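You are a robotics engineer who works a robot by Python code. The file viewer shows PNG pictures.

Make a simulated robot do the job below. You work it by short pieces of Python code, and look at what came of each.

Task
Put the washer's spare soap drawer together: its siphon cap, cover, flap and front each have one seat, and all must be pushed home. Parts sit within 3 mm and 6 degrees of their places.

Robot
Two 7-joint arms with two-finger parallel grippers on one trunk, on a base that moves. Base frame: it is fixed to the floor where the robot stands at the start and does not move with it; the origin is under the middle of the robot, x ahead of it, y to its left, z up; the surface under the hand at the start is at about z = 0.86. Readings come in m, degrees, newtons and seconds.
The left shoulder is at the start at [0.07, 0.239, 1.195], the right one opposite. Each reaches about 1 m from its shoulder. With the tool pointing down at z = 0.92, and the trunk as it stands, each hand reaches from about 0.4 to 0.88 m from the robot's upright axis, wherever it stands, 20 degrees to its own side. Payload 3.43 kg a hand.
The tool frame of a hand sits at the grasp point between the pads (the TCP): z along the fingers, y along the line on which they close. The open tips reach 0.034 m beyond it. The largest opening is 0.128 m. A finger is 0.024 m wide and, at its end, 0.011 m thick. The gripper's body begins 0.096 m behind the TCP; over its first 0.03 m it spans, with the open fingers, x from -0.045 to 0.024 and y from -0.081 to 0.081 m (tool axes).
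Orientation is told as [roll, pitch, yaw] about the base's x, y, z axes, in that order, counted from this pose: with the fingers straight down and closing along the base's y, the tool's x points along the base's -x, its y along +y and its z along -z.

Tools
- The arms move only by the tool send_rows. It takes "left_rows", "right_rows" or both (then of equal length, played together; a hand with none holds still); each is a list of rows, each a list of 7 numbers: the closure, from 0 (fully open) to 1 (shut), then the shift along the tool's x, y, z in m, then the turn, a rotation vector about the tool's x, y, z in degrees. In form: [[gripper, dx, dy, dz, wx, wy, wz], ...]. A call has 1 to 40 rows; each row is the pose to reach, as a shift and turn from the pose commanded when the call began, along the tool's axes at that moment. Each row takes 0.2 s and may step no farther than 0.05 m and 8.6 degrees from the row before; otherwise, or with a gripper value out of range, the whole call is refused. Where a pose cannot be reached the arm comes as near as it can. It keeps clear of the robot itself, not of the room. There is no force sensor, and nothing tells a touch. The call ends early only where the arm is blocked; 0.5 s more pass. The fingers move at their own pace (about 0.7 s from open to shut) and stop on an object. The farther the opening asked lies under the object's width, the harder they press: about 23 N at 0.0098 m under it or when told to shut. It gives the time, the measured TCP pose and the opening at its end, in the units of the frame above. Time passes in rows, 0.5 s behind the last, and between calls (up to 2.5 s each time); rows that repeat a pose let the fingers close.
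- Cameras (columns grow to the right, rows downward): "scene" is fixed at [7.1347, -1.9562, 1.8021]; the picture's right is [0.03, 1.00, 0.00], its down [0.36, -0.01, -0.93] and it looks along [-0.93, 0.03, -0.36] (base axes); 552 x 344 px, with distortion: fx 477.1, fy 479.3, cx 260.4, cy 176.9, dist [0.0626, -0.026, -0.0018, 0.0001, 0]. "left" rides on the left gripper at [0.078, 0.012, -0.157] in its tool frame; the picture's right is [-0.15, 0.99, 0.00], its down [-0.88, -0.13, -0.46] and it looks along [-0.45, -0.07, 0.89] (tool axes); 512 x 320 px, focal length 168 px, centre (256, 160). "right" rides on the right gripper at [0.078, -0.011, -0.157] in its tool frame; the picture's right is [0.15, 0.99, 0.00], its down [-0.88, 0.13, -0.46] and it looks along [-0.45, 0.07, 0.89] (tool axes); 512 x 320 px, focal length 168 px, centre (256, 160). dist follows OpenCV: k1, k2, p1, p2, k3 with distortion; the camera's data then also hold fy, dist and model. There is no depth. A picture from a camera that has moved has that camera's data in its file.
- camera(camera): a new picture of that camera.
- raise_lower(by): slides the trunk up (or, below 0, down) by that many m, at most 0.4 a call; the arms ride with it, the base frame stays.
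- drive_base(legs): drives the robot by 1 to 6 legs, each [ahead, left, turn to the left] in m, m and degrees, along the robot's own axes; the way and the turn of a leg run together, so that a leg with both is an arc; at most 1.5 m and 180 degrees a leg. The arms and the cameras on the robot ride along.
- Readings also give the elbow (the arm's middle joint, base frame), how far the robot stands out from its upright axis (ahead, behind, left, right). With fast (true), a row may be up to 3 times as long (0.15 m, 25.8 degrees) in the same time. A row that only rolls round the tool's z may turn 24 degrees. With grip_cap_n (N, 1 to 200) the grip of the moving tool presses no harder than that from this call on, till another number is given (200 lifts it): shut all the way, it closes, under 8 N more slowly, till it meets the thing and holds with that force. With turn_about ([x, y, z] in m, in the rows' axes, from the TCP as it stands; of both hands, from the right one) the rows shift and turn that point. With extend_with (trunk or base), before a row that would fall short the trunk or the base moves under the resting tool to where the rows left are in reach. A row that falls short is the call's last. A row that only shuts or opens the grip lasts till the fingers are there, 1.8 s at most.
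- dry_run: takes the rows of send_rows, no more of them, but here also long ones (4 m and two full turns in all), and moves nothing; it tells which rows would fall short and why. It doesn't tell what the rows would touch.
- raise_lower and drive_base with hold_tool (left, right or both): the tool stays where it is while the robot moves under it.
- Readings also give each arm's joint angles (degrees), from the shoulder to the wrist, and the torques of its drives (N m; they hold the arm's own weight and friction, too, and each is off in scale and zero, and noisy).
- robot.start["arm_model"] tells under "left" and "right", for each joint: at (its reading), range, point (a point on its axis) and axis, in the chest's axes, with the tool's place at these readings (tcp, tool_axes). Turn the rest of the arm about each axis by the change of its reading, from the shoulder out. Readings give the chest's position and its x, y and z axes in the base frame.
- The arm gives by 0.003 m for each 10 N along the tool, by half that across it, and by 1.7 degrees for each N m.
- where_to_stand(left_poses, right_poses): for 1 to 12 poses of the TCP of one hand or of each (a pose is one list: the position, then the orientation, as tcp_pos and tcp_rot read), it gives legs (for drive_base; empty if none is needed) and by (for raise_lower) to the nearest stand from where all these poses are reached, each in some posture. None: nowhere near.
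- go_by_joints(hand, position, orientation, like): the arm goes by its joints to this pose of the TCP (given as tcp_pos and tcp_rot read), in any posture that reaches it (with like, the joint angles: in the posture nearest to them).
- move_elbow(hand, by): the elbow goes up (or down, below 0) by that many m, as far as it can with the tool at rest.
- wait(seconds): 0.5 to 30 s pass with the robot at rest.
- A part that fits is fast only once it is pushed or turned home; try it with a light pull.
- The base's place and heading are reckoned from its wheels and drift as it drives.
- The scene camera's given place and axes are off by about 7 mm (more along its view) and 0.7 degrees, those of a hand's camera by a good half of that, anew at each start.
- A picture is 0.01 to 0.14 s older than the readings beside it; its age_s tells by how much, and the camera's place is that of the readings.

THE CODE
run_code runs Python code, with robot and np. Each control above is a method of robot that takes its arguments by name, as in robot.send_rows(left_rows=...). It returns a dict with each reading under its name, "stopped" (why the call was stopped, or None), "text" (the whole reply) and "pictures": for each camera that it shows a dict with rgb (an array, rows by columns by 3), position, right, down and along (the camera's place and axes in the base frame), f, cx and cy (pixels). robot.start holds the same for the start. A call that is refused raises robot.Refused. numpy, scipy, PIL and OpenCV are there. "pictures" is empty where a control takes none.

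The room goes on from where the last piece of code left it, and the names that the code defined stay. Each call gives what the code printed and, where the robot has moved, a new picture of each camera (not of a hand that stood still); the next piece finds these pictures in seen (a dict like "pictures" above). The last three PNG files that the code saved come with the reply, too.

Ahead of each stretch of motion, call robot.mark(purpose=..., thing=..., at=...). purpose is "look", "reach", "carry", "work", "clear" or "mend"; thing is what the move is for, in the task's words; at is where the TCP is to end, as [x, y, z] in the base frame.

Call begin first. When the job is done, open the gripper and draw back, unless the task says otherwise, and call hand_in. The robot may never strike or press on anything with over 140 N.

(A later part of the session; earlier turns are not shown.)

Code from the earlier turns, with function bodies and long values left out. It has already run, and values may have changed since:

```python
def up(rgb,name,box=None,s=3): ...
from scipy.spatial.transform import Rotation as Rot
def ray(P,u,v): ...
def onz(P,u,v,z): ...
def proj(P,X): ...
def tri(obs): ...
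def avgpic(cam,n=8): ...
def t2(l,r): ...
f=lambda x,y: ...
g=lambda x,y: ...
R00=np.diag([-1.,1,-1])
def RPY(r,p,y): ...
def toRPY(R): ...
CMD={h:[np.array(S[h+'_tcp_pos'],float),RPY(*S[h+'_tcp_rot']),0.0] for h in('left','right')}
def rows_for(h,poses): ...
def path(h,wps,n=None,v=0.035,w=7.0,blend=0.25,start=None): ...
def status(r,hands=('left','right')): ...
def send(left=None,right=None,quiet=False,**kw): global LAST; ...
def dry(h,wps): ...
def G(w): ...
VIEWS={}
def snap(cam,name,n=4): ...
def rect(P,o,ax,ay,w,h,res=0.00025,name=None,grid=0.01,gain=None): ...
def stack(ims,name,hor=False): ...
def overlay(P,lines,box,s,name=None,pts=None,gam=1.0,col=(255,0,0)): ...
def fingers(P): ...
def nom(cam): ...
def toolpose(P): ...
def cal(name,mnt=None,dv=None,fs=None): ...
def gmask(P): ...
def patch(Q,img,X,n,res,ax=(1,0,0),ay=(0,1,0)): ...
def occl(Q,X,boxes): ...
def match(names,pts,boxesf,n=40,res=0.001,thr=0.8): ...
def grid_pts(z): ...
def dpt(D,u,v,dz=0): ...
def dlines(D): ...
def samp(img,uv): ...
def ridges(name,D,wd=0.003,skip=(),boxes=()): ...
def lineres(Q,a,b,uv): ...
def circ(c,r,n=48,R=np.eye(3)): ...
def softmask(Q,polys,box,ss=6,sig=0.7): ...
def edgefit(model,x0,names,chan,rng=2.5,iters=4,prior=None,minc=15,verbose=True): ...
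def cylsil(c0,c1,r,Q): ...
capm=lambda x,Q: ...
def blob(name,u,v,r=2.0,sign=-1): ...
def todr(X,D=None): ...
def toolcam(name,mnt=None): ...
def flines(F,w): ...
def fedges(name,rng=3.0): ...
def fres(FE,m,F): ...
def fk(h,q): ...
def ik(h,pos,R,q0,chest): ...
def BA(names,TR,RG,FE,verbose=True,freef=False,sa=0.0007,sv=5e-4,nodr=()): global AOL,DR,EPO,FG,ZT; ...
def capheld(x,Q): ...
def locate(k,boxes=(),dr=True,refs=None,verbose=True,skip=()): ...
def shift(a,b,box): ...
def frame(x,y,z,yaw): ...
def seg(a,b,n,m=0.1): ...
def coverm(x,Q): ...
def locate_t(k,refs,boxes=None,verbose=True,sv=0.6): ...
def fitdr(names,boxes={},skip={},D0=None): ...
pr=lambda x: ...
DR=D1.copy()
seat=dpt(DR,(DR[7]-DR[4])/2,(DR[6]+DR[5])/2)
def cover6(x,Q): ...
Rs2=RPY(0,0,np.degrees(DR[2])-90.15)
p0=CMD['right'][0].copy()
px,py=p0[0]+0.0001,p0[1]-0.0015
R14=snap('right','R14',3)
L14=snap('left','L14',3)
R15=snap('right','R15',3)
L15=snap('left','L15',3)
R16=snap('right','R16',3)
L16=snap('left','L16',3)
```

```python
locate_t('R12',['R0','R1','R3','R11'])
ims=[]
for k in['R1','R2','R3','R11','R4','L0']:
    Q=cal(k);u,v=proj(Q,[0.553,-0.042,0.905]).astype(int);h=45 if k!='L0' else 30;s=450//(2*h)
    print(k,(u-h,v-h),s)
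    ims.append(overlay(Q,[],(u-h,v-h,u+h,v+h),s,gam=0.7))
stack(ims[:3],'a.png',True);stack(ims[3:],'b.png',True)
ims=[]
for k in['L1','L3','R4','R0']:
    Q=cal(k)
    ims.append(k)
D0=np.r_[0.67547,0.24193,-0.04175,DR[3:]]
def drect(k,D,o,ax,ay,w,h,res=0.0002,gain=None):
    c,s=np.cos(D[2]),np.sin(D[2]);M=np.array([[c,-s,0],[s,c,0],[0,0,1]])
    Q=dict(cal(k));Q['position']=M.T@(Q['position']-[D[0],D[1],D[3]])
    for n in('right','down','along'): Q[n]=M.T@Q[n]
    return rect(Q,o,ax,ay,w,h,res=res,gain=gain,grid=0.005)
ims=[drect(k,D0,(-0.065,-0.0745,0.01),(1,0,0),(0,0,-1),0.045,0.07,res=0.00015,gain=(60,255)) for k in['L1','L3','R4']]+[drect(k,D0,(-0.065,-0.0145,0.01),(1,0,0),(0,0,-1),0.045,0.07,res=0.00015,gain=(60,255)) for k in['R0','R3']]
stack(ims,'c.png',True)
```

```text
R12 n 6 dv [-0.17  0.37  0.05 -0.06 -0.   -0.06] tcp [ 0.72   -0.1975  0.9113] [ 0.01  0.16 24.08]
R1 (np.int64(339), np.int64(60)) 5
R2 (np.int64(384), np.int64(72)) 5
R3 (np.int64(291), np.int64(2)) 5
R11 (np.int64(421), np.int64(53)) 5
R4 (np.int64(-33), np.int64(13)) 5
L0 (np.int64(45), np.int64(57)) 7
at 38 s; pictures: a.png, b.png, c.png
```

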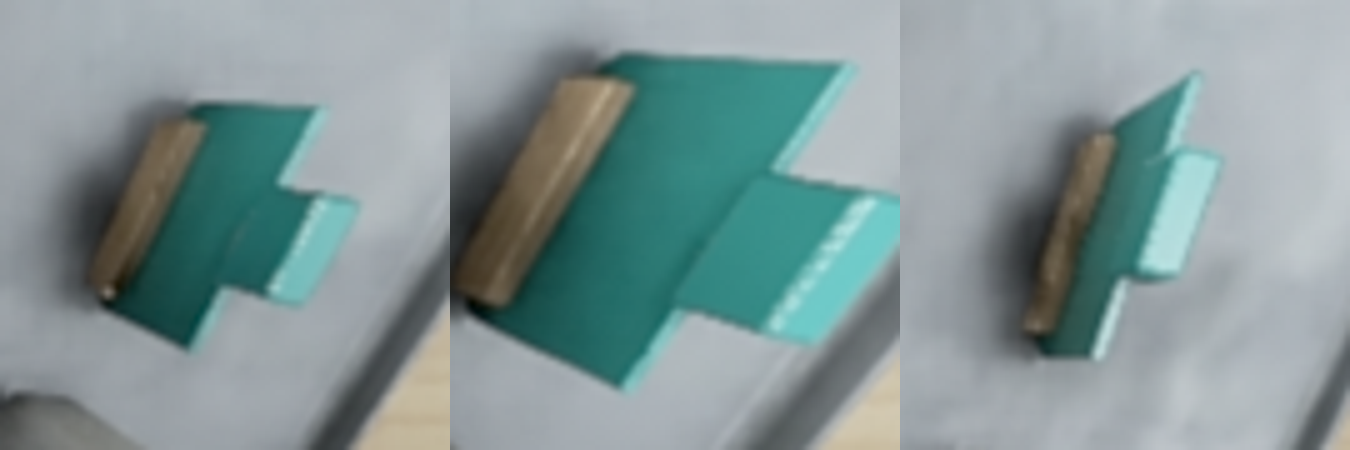

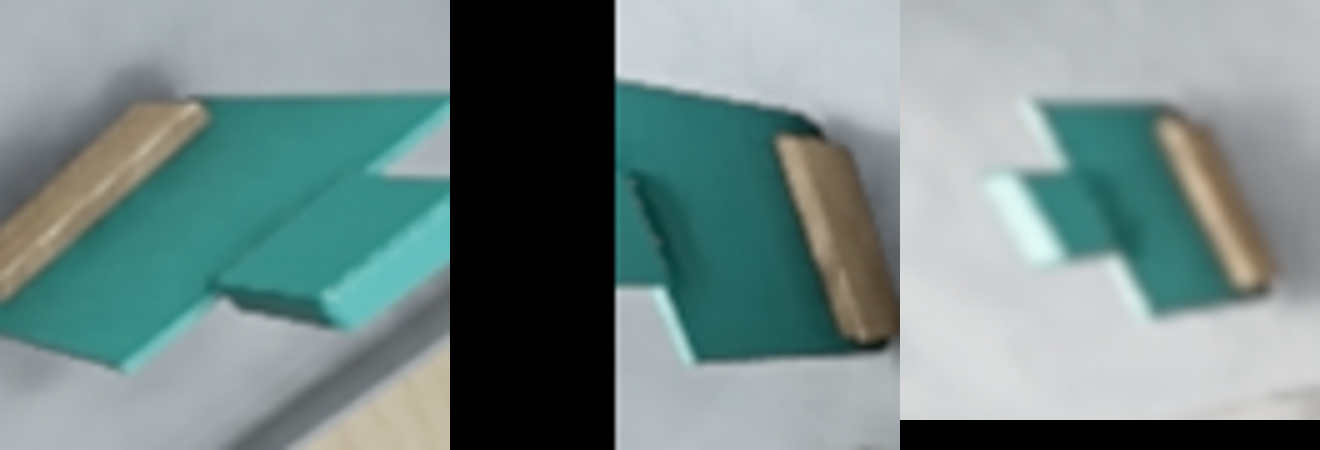

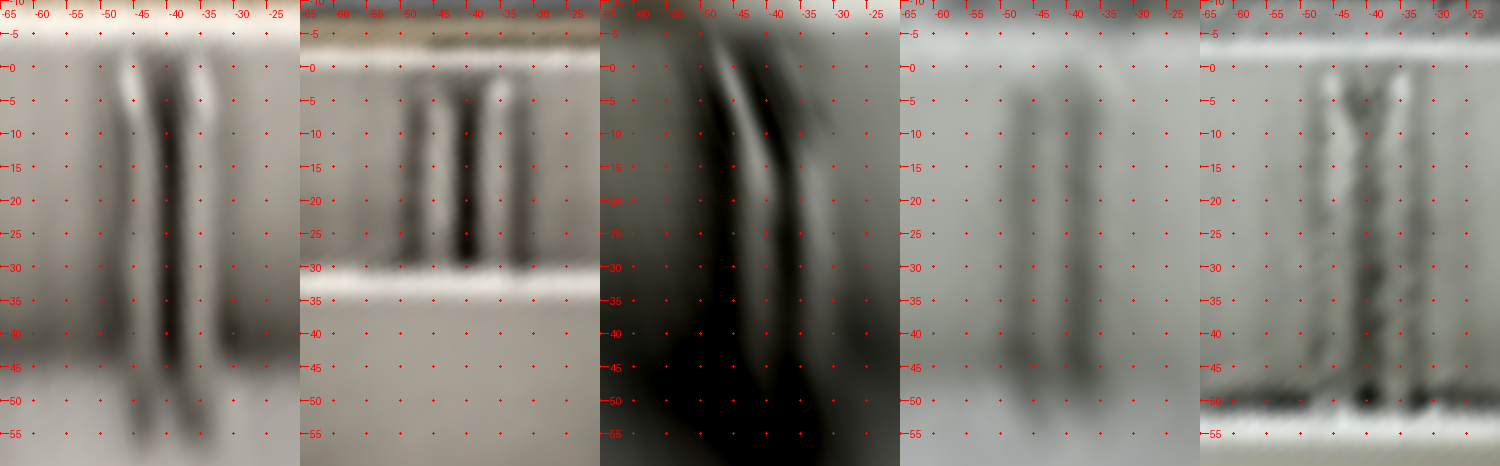

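```python
def boxsil(lo,hi,o,n=6,skipbottom=True):
    """silhouette edge samples of a local box as seen from local point o; fixed order, with a flag"""
    lo=np.array(lo);hi=np.array(hi);out=[]
    for ax in range(3):
        a1,a2=[a for a in range(3) if a!=ax]
        for s1 in(0,1):
            for s2 in(0,1):
                p=lo.copy();p[a1]=(lo,hi)[s1][a1];p[a2]=(lo,hi)[s2][a2];q=p.copy();q[ax]=hi[ax]
                f1=(o[a1]-p[a1])*(2*s1-1)>0;f2=(o[a2]-p[a2])*(2*s2-1)>0
                ok=f1!=f2 and not(skipbottom and ax!=2 and s2==0)
                L=hi[ax]-lo[ax];t=np.eye(3)[ax]
                for s in np.linspace(0.15,0.85,n): out.append((p+(q-p)*s,t,ok and L>0.007))
    return out
def hitbox(o,X,lo,hi,pad=0.0015):
    d=X-o;t1=(np.array(lo)-pad-o)/d;t2=(np.array(hi)+pad-o)/d
    return np.minimum(t1,t2).max()<np.maximum(t1,t2).min()
def boxmodel(boxf,posef,x0,occ=lambda x:[],n=6):
    cache={}
    def model(x,Q):
        p,R=posef(x,Q);o=R.T@(Q['position']-p);bs=boxf(x)
        sm=[boxsil(lo,hi,o,n) for lo,hi in bs];key=tuple(Q['position'].round(6))
        if key not in cache:
            cache[key]=np.array([ok and not any(hitbox(o,X,*b) for j,b in enumerate(bs+occ(x)) if j!=i) for i,s in enumerate(sm) for X,t,ok in s])
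        m=cache[key];X=np.array([a[0] for s in sm for a in s])[m];T=np.array([a[1] for s in sm for a in s])[m]
        return X@R.T+p,T@R.T
    return model
def boxlines(lo,hi,p,R):
    L=[];lo=np.array(lo);hi=np.array(hi)
    for ax in range(3):
        a1,a2=[a for a in range(3) if a!=ax]
        for s1 in(0,1):
            for s2 in(0,1):
                a=lo.copy();a[a1]=(lo,hi)[s1][a1];a[a2]=(lo,hi)[s2][a2];b=a.copy();b[ax]=hi[ax];L.append(np.array([a,b])@R.T+p)
    return L
# flap: origin at the tab's top centre
fbox=lambda x:[((-x[6],-x[7],-x[8]),(x[6],x[7],0)),((-x[9],-x[10],-0.066),(x[9],x[10],-x[8]))]
fpose=lambda x,Q:(np.array(x[:3]),Rot.from_euler('xyz',[x[4],x[5],x[3]]).as_matrix())
xf=np.array([0.553,-0.042,0.937,np.radians(2),0,0,0.013,0.005,0.022,0.031,0.0015])
for k in('R1','R2','R3','R4','R11','R12','L0','L1'): VIEWS[k]['usemask']=False
gr=lambda im,k:im[...,0]
for rng in(3.5,2):
    xf=edgefit(boxmodel(fbox,fpose,xf,occ=lambda x:[((-0.027,-0.008,-0.08),(0.027,0.008,-0.058))]),xf,['R1','R2','R3','R4','R11','L0'],gr,rng=rng,minc=10,prior=lambda x:np.r_[x[5]/0.005,x[4]/0.05])
    print((xf*1e3).round(2),np.degrees(xf[3:6]).round(2))
ims=[]
for k in['R1','R2','R3','R11','R4','L0']:
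    Q=cal(k);u,v=proj(Q,[0.553,-0.042,0.905]).astype(int);h=45 if k!='L0' else 30;s=450//(2*h)
    ims.append(overlay(Q,sum([boxlines(*b,*fpose(xf,Q)) for b in fbox(xf)],[]),(u-h,v-h,u+h,v+h),s,gam=0.7))
stack(ims[:3],'a.png',True);stack(ims[3:],'b.png',True)
```

```text
[('R1', 35, 0.24, 0.51), ('R2', 35, 0.18, 0.61), ('R3', 32, -0.13, 0.79), ('R4', 13, 0.05, 0.19), ('R11', 26, -0.05, 0.22), ('L0', 30, -0.36, 0.8)]
[553.79 -40.87 934.94 -35.83   1.95   0.62  12.78   4.18  22.12  31.43   0.64] [-2.05  0.11  0.04]
[('R1', 40, 0.21, 0.49), ('R2', 40, 0.03, 0.15), ('R3', 31, -0.07, 0.71), ('R4', 14, 0.07, 0.2), ('R11', 25, -0.03, 0.25), ('L0', 35, -0.2, 0.55)]
[553.78 -40.69 934.87 -37.23  -4.35  -0.32  12.8    4.05  22.04  31.43   0.54] [-2.13 -0.25 -0.02]
at 38 s; pictures: a.png, b.png
```

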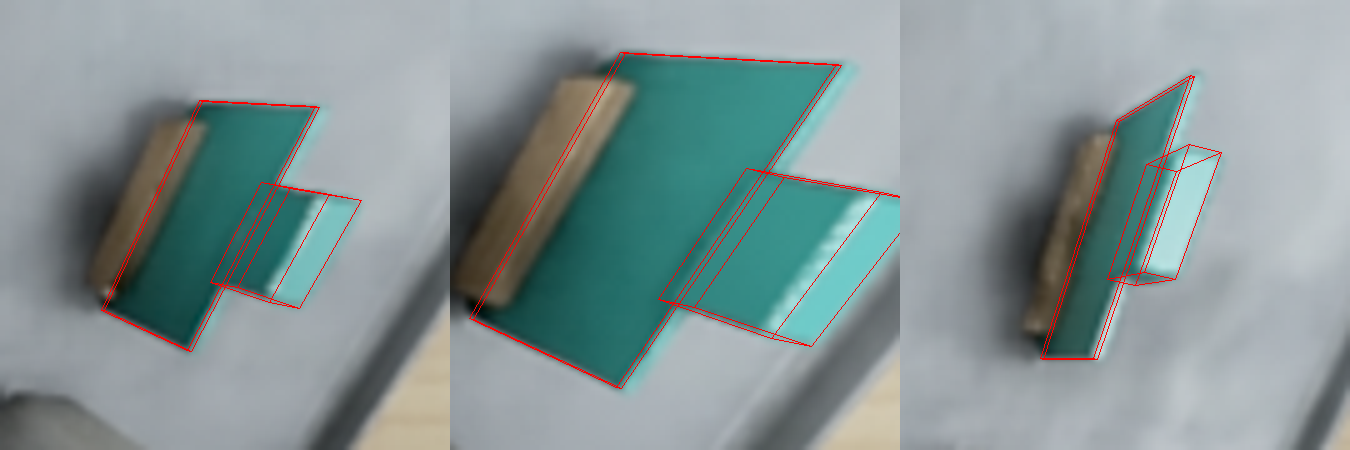

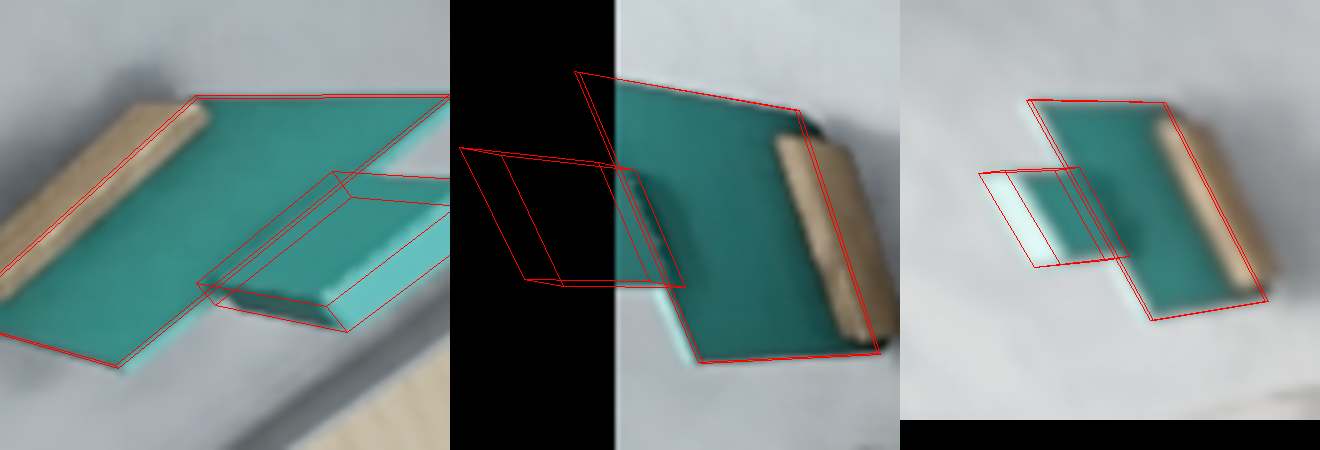

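```python
robot.mark(purpose='clear',thing='cover',at=[px,py,0.985])
p=np.array([px,py,0.9535])
r=send(right=[(p,Rs2,1),(p,Rs2,1),(p,Rs2,G(0.032)),(p,Rs2,G(0.032))]+path('right',[((px,py,0.985),Rs2,G(0.032))],n=2,start=[p,Rs2,G(0.032)]),quiet=True)
Rf=RPY(0,0,-2.1)
robot.mark(purpose='reach',thing='flap',at=[0.5538,-0.0407,0.9497])
wps=[((0.62,0.25,1.0),RPY(0,0,-85),G(0.032)),((0.56,0.0,1.0),RPY(0,0,-8),G(0.032)),((0.5538,-0.0413,0.985),Rf,G(0.032)),((0.5538,-0.0413,0.9497),Rf,G(0.032))]
r=send(right=path('right',wps));status(r,['left'])
R17=snap('right','R17');L17=snap('left','L17')
up(R17['rgb'],'r.png',(170,70,410,220),6)
up(L17['rgb'],'l.png',(0,40,230,220),6)
```

```text
right pos [ 0.5526 -0.0392  0.9502] rot [0.2, -0.1, -2.1] w 0.0321 err mm [-1.2  2.1  0.5] deg [ 0.2  -0.11  0.  ]
   q [88.4, 34.3, -90.4, 122.3, -92.1, 89.4, -89.8] tau [22.44, -1.58, 8.88, 0.99, 0.04, 0.2, 0.07]
t 44.4 stopped None base [0.0619, 0.0788, 0.2] chest [0.0658, 0.077, 1.2018]
left pos [0.6801 0.4732 0.9275] rot [-20.1, 0.1, 0.1] w 0.0445 err mm [-0.2  0.6  0.3] deg [-0.1  0.1  0.1]
   q [76.6, 61.0, -77.7, 88.7, -78.5, 81.4, -154.4] tau [30.02, 6.55, 9.98, -2.75, 0.18, 0.03, 0.24]
t 44.4 stopped None base [0.0619, 0.0788, 0.2] chest [0.0658, 0.077, 1.2018]
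at 44 s; pictures: scene, right, r.png, l.png
```

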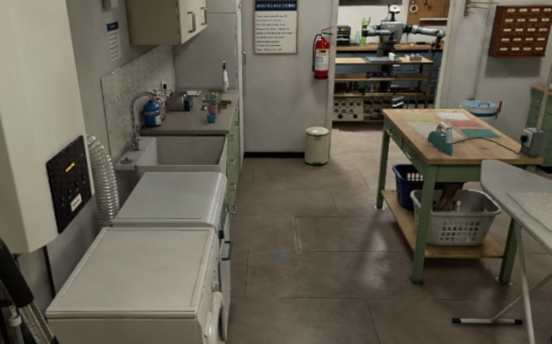

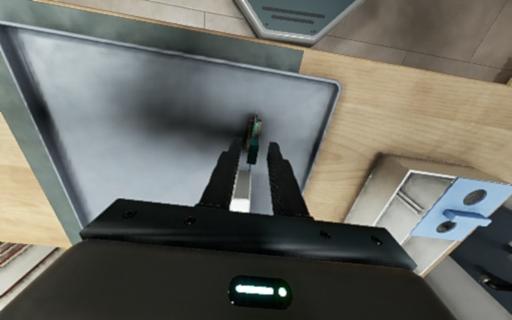

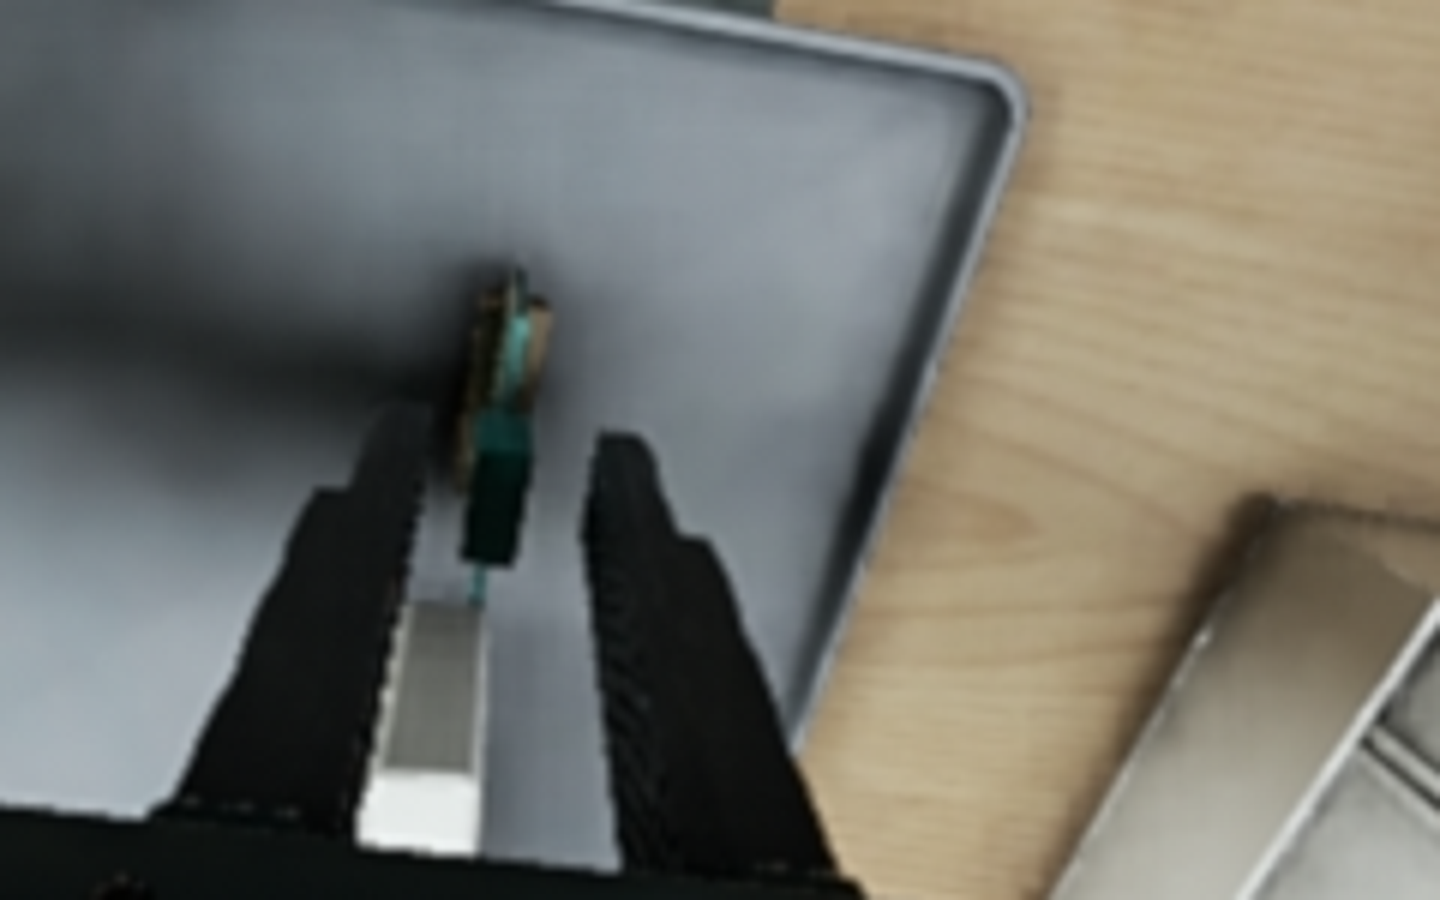

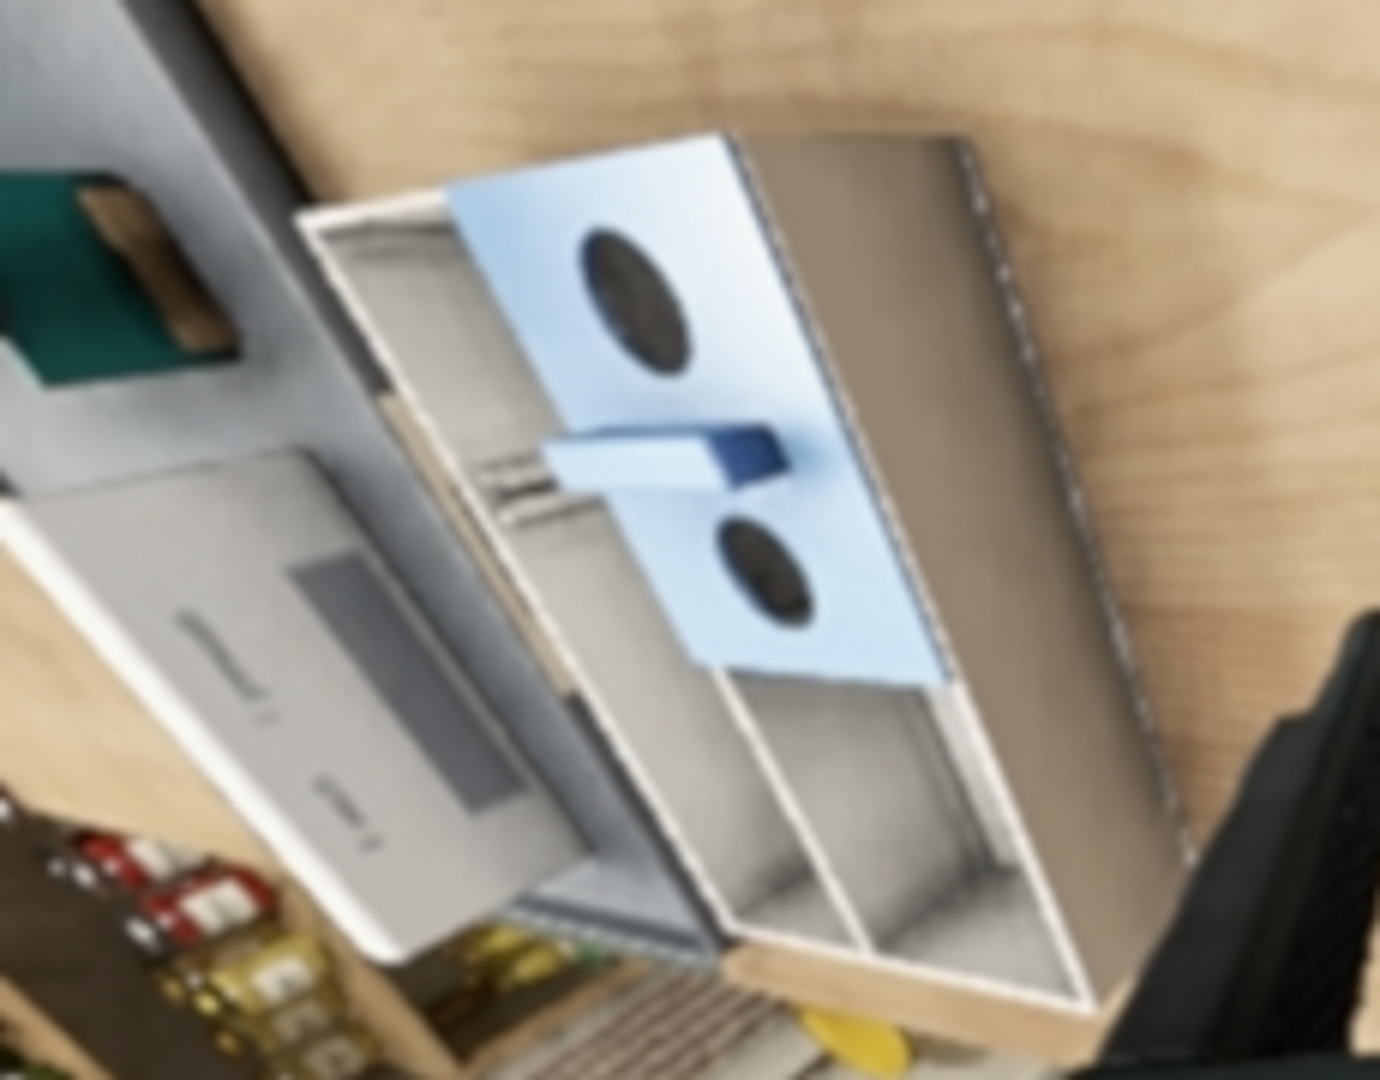

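```python
Q=locate_t('R17',['R0','R1','R3','L0'])
print('flap in tool',(Q['R'].T@(xf[:3]-Q['tcp'])*1e3).round(2))
T=toolcam('R17');T['rgbf']=255*(T['rgbf']/255)**0.6
a=rect(T,(-0.04,-0.025,0.0152),(0,1,0),(1,0,0),0.05,0.09,res=0.0001,grid=0.005) if False else None
stack([rect(T,(-0.045,-0.025,z),(0,1,0),(1,0,0),0.05,0.09,res=0.0001,grid=0.005) for z in(0.0152,0.0365)],'a.png',True)
locate_t('L17',['L0','L1','L3','R4']);D2=fitdr(['L17','R17'],boxes={k:[((0.566,0.232,0.9155),(0.684,0.328,0.918)),((0.566,0.232,0.9),(0.684,0.328,0.918))] for k in('L17','R17')})
```

```text
R17 n 32 dv [-0.35  0.39 -0.8  -0.34  0.19  0.69] tcp [ 0.553  -0.0389  0.9497] [ 0.15 -0.04 -2.17]
flap in tool [-0.8  -1.78 14.86]
L17 n 20 dv [ 0.02  0.25  0.52 -0.43 -0.06  0.15] tcp [0.6802 0.4735 0.9278] [-20.06   0.15   0.14]
['L17', 'R17'] drawer [676.3  242.94] -3.03 rms 0.49 62
at 44 s; pictures: a.png
```

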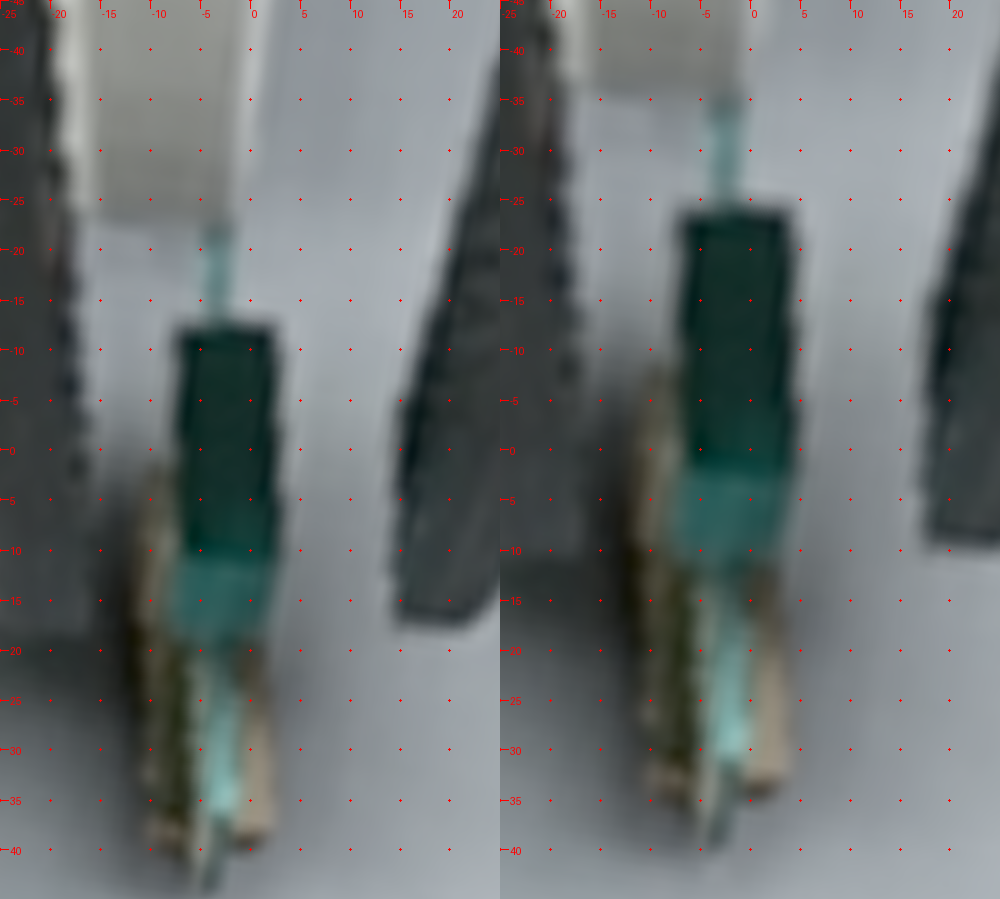

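```python
DR=D2.copy()
p=np.array([0.5545,-0.0436,0.9497])
r=send(right=[(p,Rf,G(0.028)),(p,Rf,G(0.02)),(p,Rf,1.0)])
R18=snap('right','R18')
if 0.008<r['right_grip_width']<0.014:
    slot=dpt(DR,-0.040,(DR[6]-DR[5])/2);print(slot)
    Rs=RPY(0,0,np.degrees(DR[2])-90.1)
    robot.mark(purpose='carry',thing='flap',at=[slot[0],slot[1],1.005])
    wps=[((p[0],p[1],1.0),Rf,1),((0.558,0.0,1.022),RPY(0,0,-15),1),((0.62,0.17,1.022),RPY(0,0,-85),1),((slot[0]+0.0004,slot[1]-0.0018,1.018),Rs,1),((slot[0]+0.0004,slot[1]-0.0018,1.005),Rs,1)]
    r=send(right=path('right',wps,v=0.028));status(r,['left'])
    R19=snap('right','R19');L19=snap('left','L19')
    up(R19['rgb'],'r.png',(160,50,380,220),6)
    up(L19['rgb'],'l.png',(0,40,200,220),6)
```

```text
right pos [ 0.5538 -0.0422  0.9497] rot [0.1, 0.0, -2.1] w 0.011 err mm [-0.7  1.4  0. ] deg [ 0.1 -0.  -0. ]
   q [88.4, 34.6, -90.4, 122.1, -92.0, 89.5, -90.4] tau [23.02, -1.09, 9.22, 1.23, 0.18, 0.33, 0.0]
t 45.5 stopped None base [0.0619, 0.0788, 0.2] chest [0.0658, 0.0771, 1.2018]
[0.63399005 0.20052209 0.91479118]
right pos [0.6341 0.1999 1.0048] rot [0.2, 0.3, -93.3] w 0.011 err mm [-0.3  1.2 -0.2] deg [ 0.29 -0.22 -0.17]
   q [96.2, 0.6, -91.4, 84.2, -84.1, 88.9, -3.4] tau [26.49, -0.09, 9.49, 0.34, 0.06, 0.15, 0.05]
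t 49.7 stopped None base [0.0619, 0.0788, 0.2] chest [0.0663, 0.0788, 1.1975]
left pos [0.6801 0.4728 0.9276] rot [-20.0, 0.1, 0.1] w 0.0445 err mm [-0.2  0.2  0.4] deg [-0.   0.1  0.1]
   q [76.9, 61.1, -77.6, 89.0, -78.5, 81.7, -154.0] tau [29.86, 5.98, 10.37, -2.73, 0.26, -0.01, 0.21]
t 49.7 stopped None base [0.0619, 0.0788, 0.2] chest [0.0663, 0.0788, 1.1975]
at 50 s; pictures: scene, right, r.png, l.png
```

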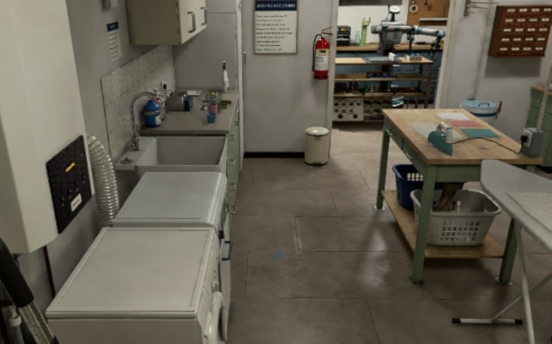

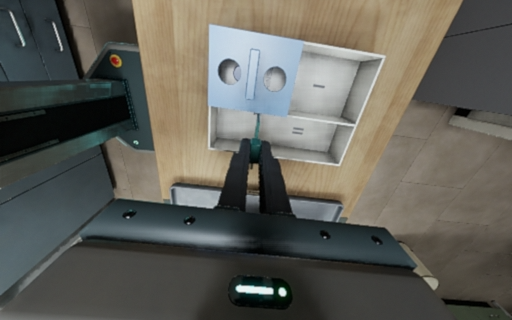

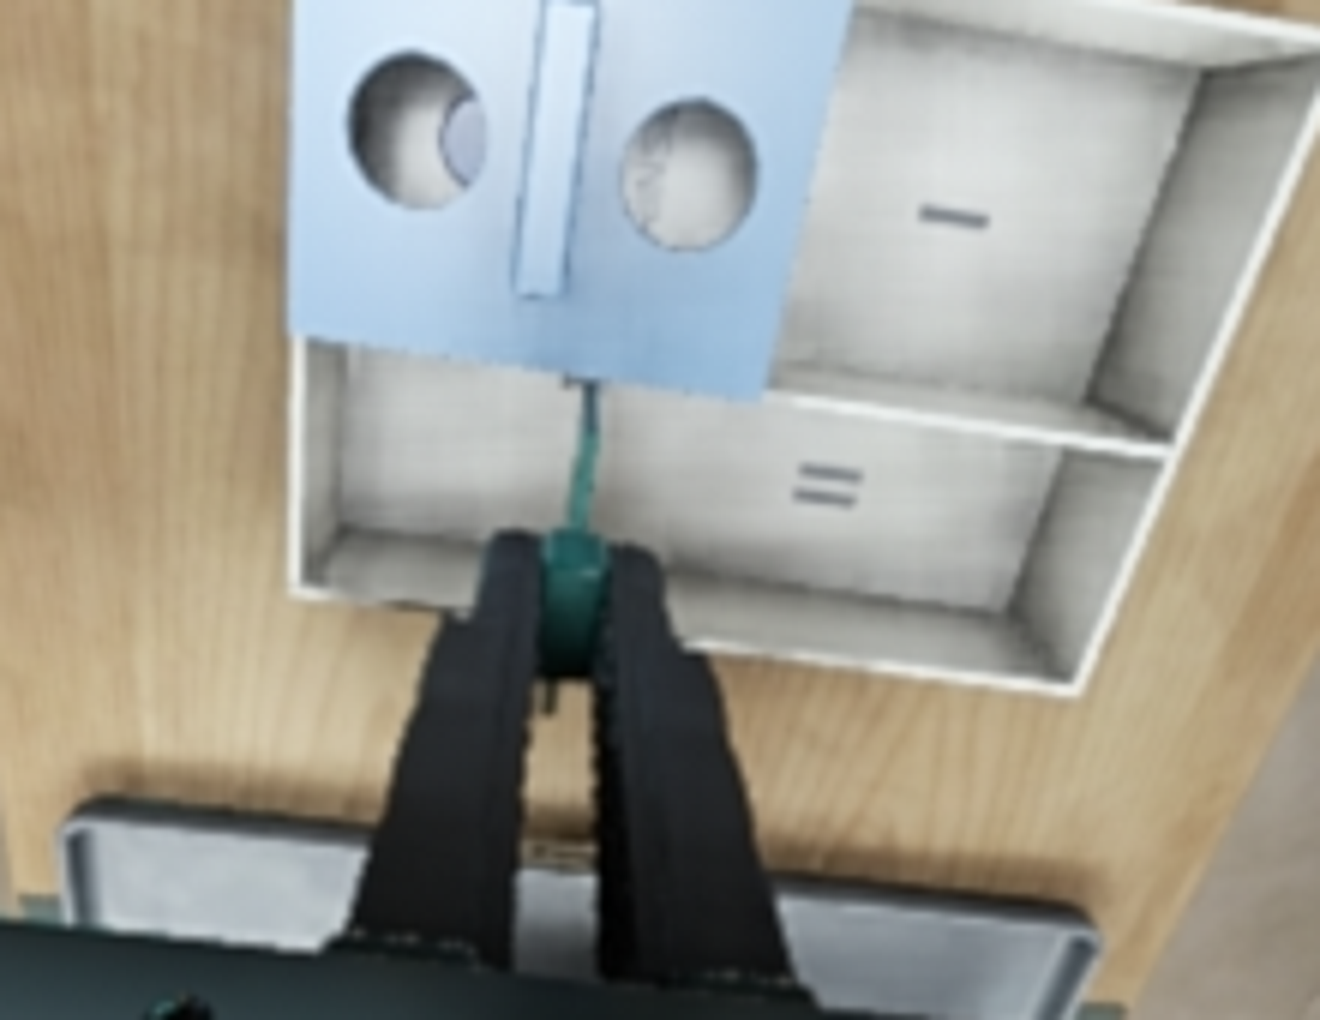

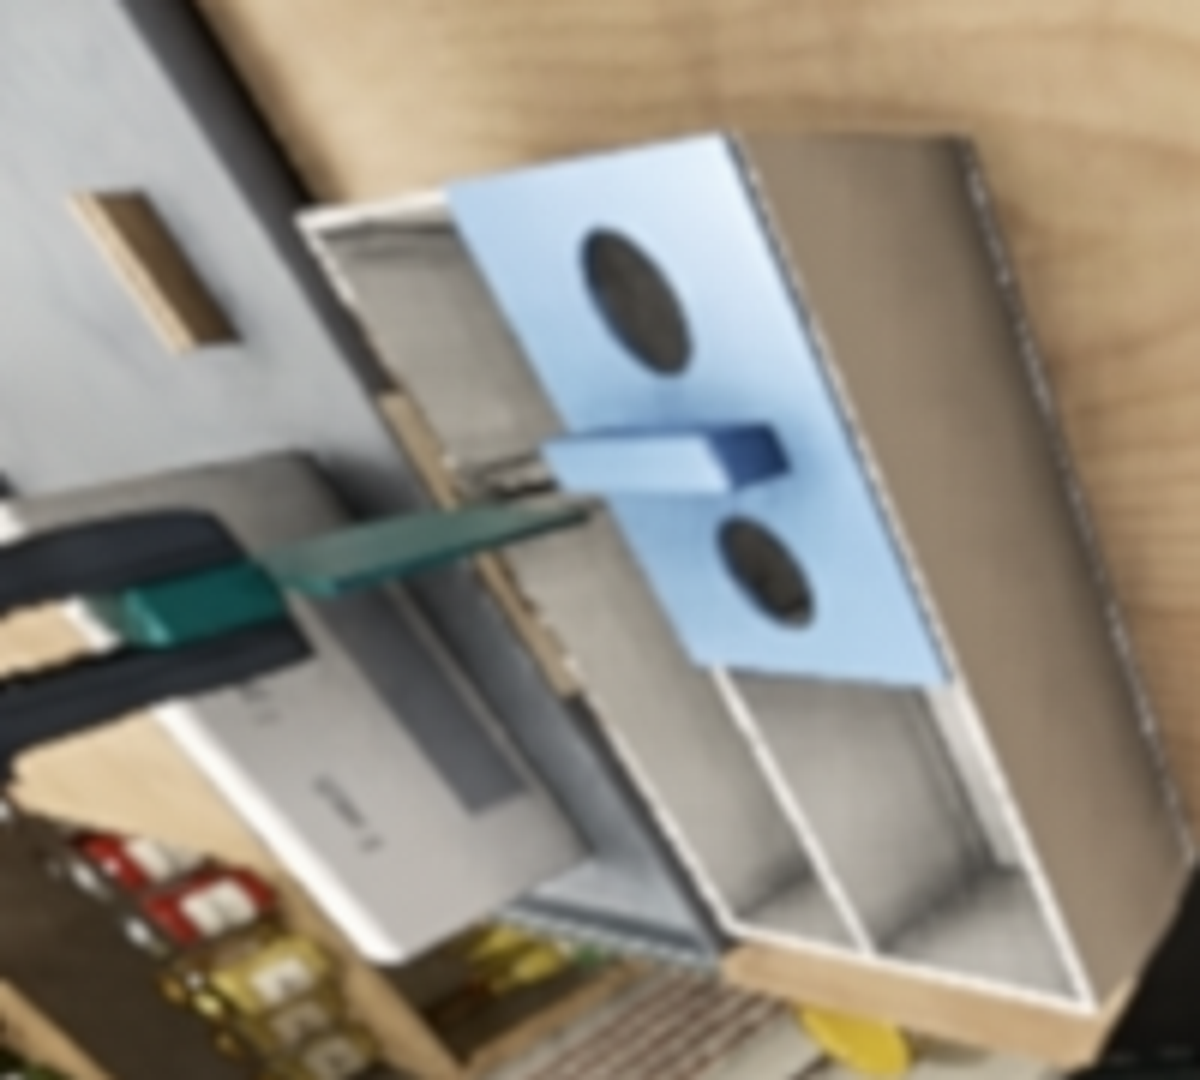

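```python
cvb=[((0.566,0.232,0.9),(0.684,0.328,0.918))]
Q=locate('R19',boxes=cvb);QL=locate('L19',boxes=cvb+[((0.62,0.16,0.92),(0.65,0.24,1.1))])
Q18=locate_t('R18',['R0','R1','R3','R17'])
ft=Q18['R'].T@(xf[:3]-Q18['tcp']);print('flap top in tool',ft*1e3)
ft[1]=0
top=Q['tcp']+Q['R']@ft;bot=Q['tcp']+Q['R']@(ft+[0,0,0.069])
print('top',todr(top)*1e3,'bottom',todr(bot)*1e3,'want',-40,(DR[6]-DR[5])*500)
Rfl=Q['R']@R00
xf2=xf.copy();xf2[7]=0.0055;xf2[10]=0.0015;xf2[8]=0.021
ls=sum([boxlines(*b,top,Rfl) for b in fbox(xf2)],[])+list(dlines(DR).values())
ls+=[[dpt(DR,-0.04,v,0),dpt(DR,-0.04,v,-0.05)] for v in(-0.0771,-0.012)]
stack([overlay(Q,ls,(225,95,295,180),10,gam=0.7),overlay(QL,ls,(30,95,115,180),10,gam=0.7)],'a.png',True)
T=toolcam('R19');T['rgbf']=255*(T['rgbf']/255)**0.7
stack([rect(T,(-0.045,-0.025,z),(0,1,0),(1,0,0),0.05,0.09,res=0.0001,grid=0.005) for z in(0.0149,0.036,0.081)],'b.png',True)
```

```text
R19 dv [ 0.43 -0.39  0.24 -0.04 -0.05 -0.03] {'near': 5, 'far': 12, 'ym': 8, 'yp': 8, 'div': 8} tcp [0.6346 0.2006 1.0048] [  0.19   0.35 -93.3 ]
L19 dv [-0.03  0.34  0.53  0.25 -0.22  0.44] {'near': 3, 'far': 12, 'ym': 8, 'yp': 8, 'div': 8} tcp [0.6802 0.4732 0.9278] [-19.98   0.14   0.14]
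R18 n 41 dv [ 0.28 -0.32 -0.81 -0.54  1.49 -0.48] tcp [ 0.5545 -0.0418  0.9492] [ 0.05  0.09 -2.13]
flap top in tool [ 0.69260099  1.06215575 14.32072986]
top [-39.37652796 -43.70901968  75.64990705] bottom [-39.14763175 -43.28355126   6.65159849] want -40 -44.600949726935546
at 50 s; pictures: a.png, b.png
```

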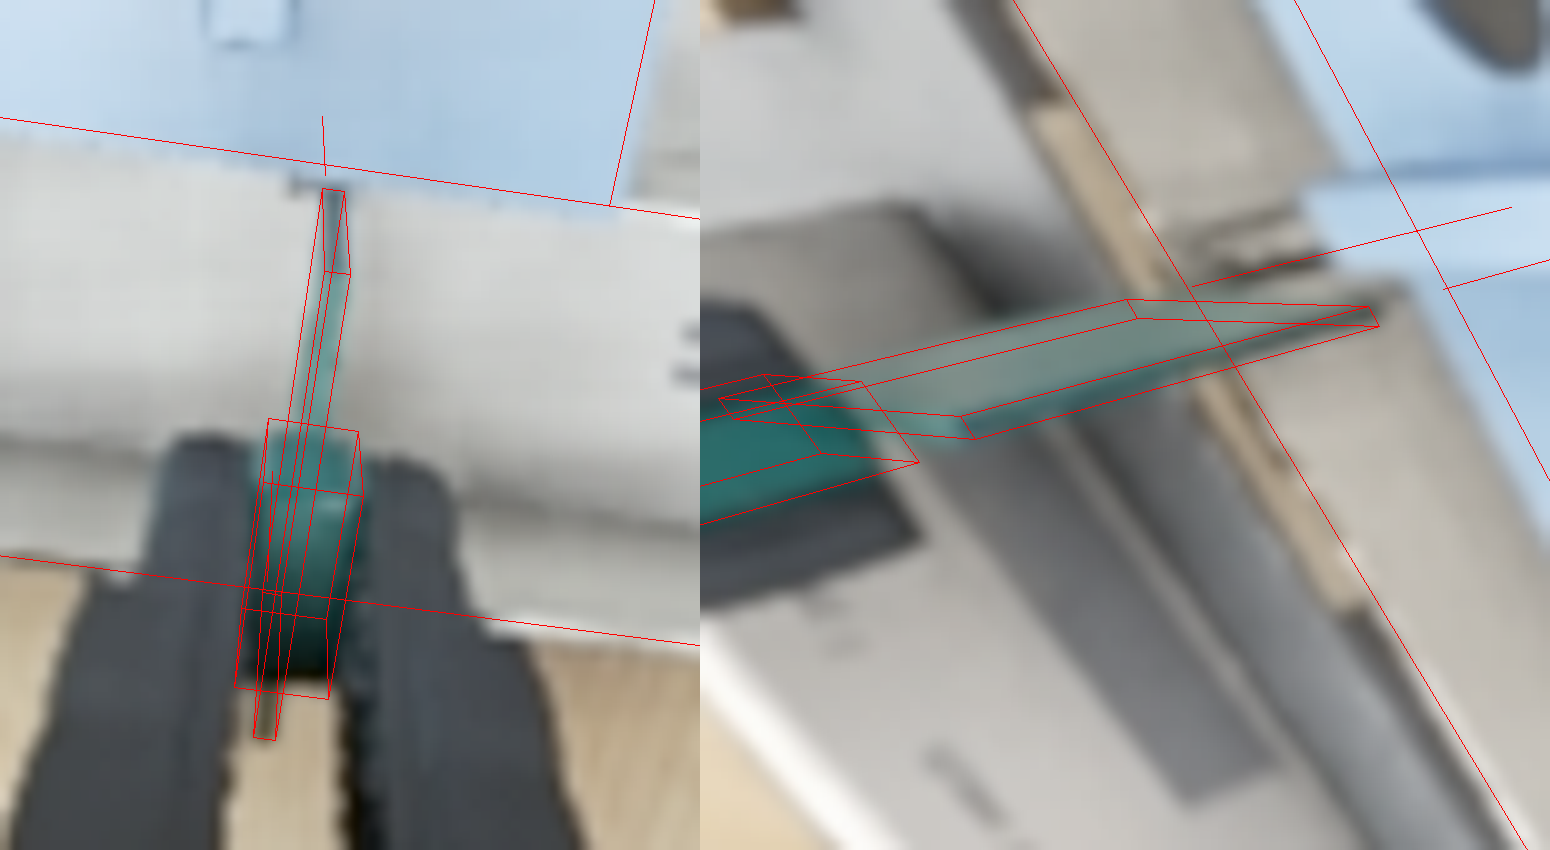

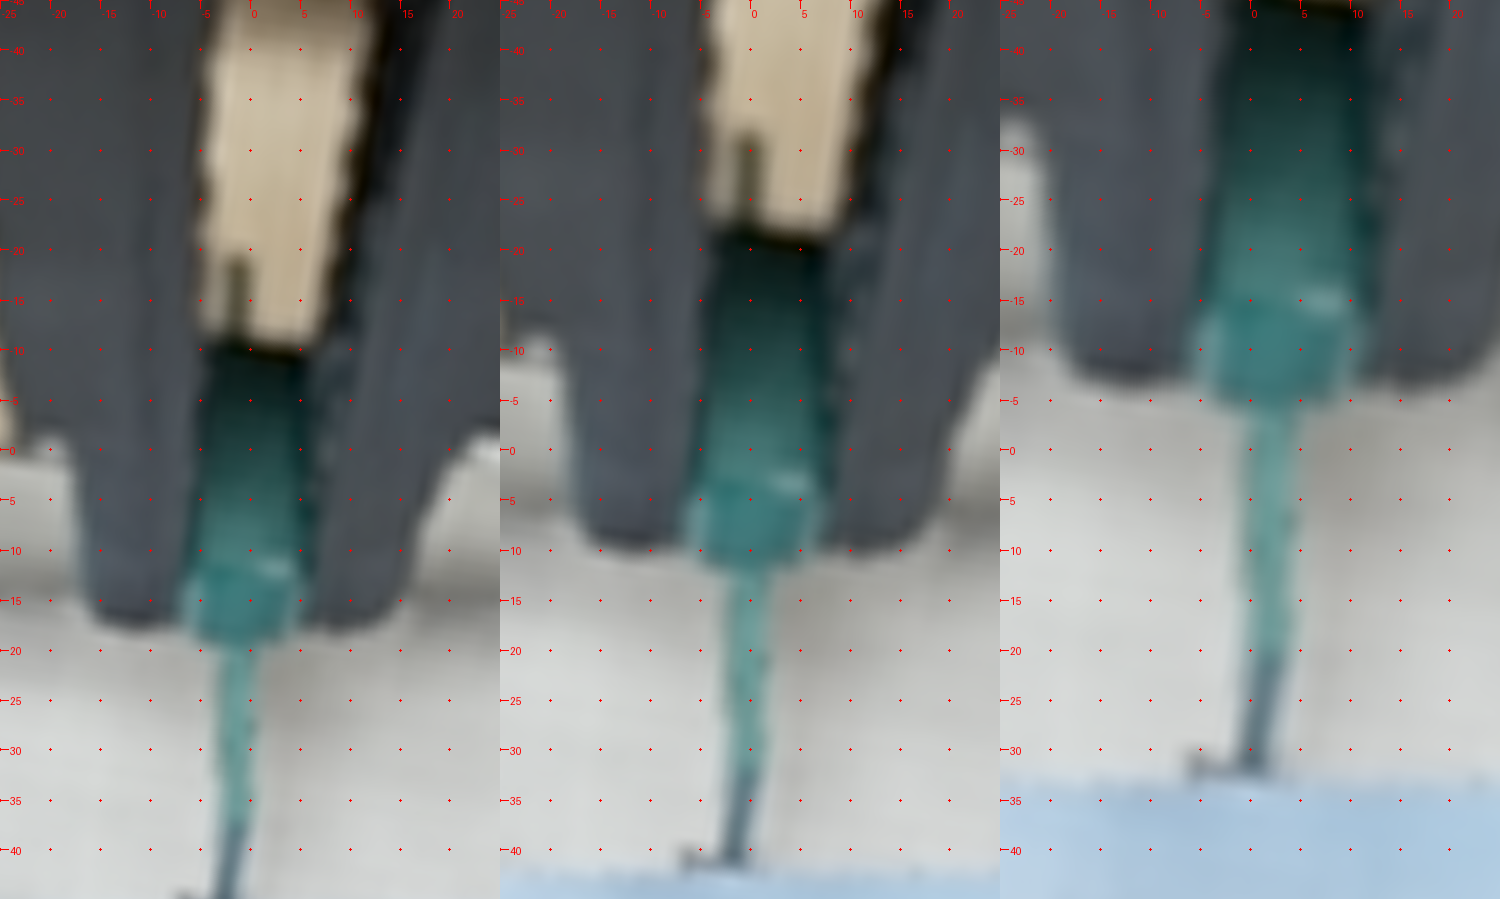

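```python
robot.mark(purpose='work',thing='flap',at=[slot[0],slot[1],0.947])
p0=CMD['right'][0].copy();px,py=p0[0]-0.0008,p0[1]-0.001
Rs2=RPY(-0.1,-0.15,np.degrees(DR[2])-90.0)
r=send(right=[(np.array([px,py,z]),Rs2,1) for z in(1.003,1.0005,0.997,0.992,0.986,0.980,0.975)])
R20=snap('right','R20',3);L20=snap('left','L20',3)
Q=locate('R20',boxes=cvb);print(todr(Q['tcp']+Q['R']@(ft+[0,0,0.069]))*1e3)
stack([overlay(Q,[],(215,95,305,185),8,gam=0.7),overlay(cal('L20'),[],(30,85,120,175),8,gam=0.7)],'a.png',True)
```

```text
right pos [0.6319 0.1987 0.9744] rot [0.2, -0.2, -93.1] w 0.011 err mm [-1.7  1.  -0.6] deg [-0.07 -0.3  -0.06]
   q [94.1, 0.6, -93.1, 84.6, -86.1, 87.4, -3.1] tau [26.52, -0.02, 9.29, 0.67, 0.04, 0.39, 0.07]
t 51.6 stopped None base [0.0619, 0.0788, 0.2] chest [0.0663, 0.079, 1.1975]
R20 dv [ 1.38  0.02 -0.29  0.08 -0.1  -0.71] {'near': 5, 'far': 12, 'ym': 8, 'yp': 8, 'div': 8} tcp [0.6342 0.199  0.9749] [  0.17  -0.11 -93.15]
[-39.49172095 -45.54488848 -23.1773788 ]
at 52 s; pictures: scene, right, a.png
```

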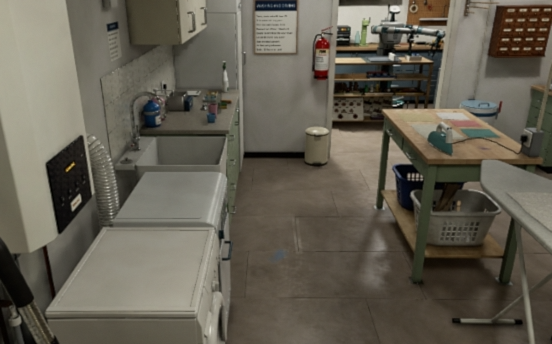

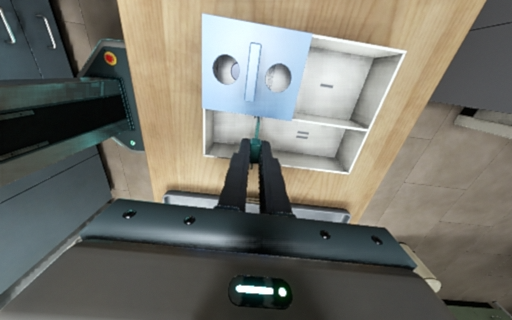

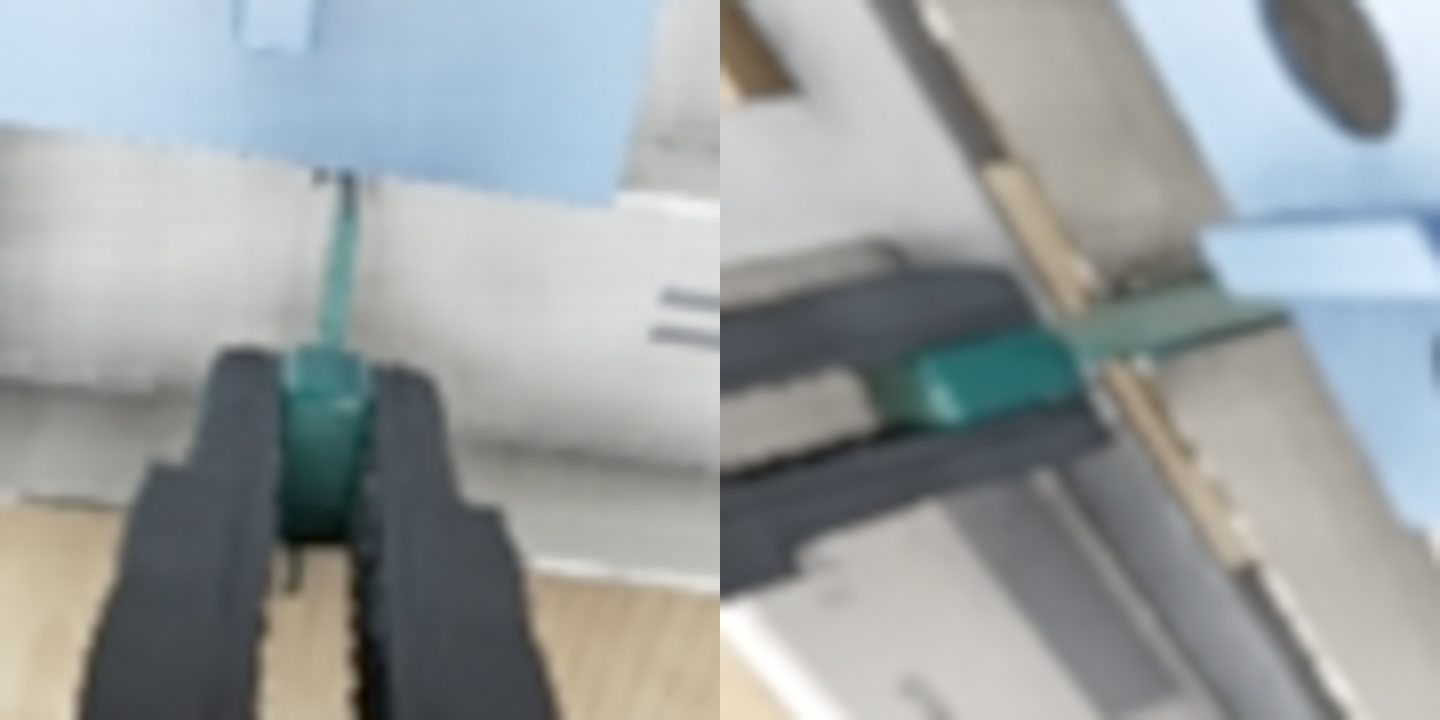

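```python
py+=0.0004
r=send(right=[(np.array([px,py,z]),Rs2,1) for z in(0.970,0.963,0.956,0.950,0.945,0.941,0.937,0.934,0.934)])
R21=snap('right','R21',3);L21=snap('left','L21',3)
Q=locate('R21',boxes=cvb);print(todr(Q['tcp']+Q['R']@(ft+[0,0,0.069]))*1e3, shift('R20','R21',(246,150,262,174)))
stack([overlay(Q,[],(215,95,305,185),8,gam=0.7),overlay(cal('L21'),[],(30,85,120,175),8,gam=0.7)],'a.png',True)
```

```text
right pos [0.6331 0.1998 0.9477] rot [0.5, 0.0, -93.2] w 0.011 err mm [-0.5  1.7 13.7] deg [ 0.12 -0.61 -0.16]
   q [91.8, 0.2, -94.7, 84.0, -88.3, 85.5, -3.2] tau [13.36, -1.93, 0.21, 1.1, -0.12, -0.45, 0.0]
t 53.4 stopped None base [0.0619, 0.0787, 0.2] chest [0.0621, 0.078, 1.1988]
R21 dv [ 0.08  1.09 -1.58  0.1   0.02 -0.46] {'near': 5, 'far': 12, 'ym': 7, 'yp': 8, 'div': 8} tcp [0.6337 0.2001 0.9466] [  0.51  -0.03 -93.23]
[-39.47963934 -44.4163053  -51.50099118] (0.87, array([ 0.04, -0.33]))
at 53 s; pictures: scene, right, a.png
```

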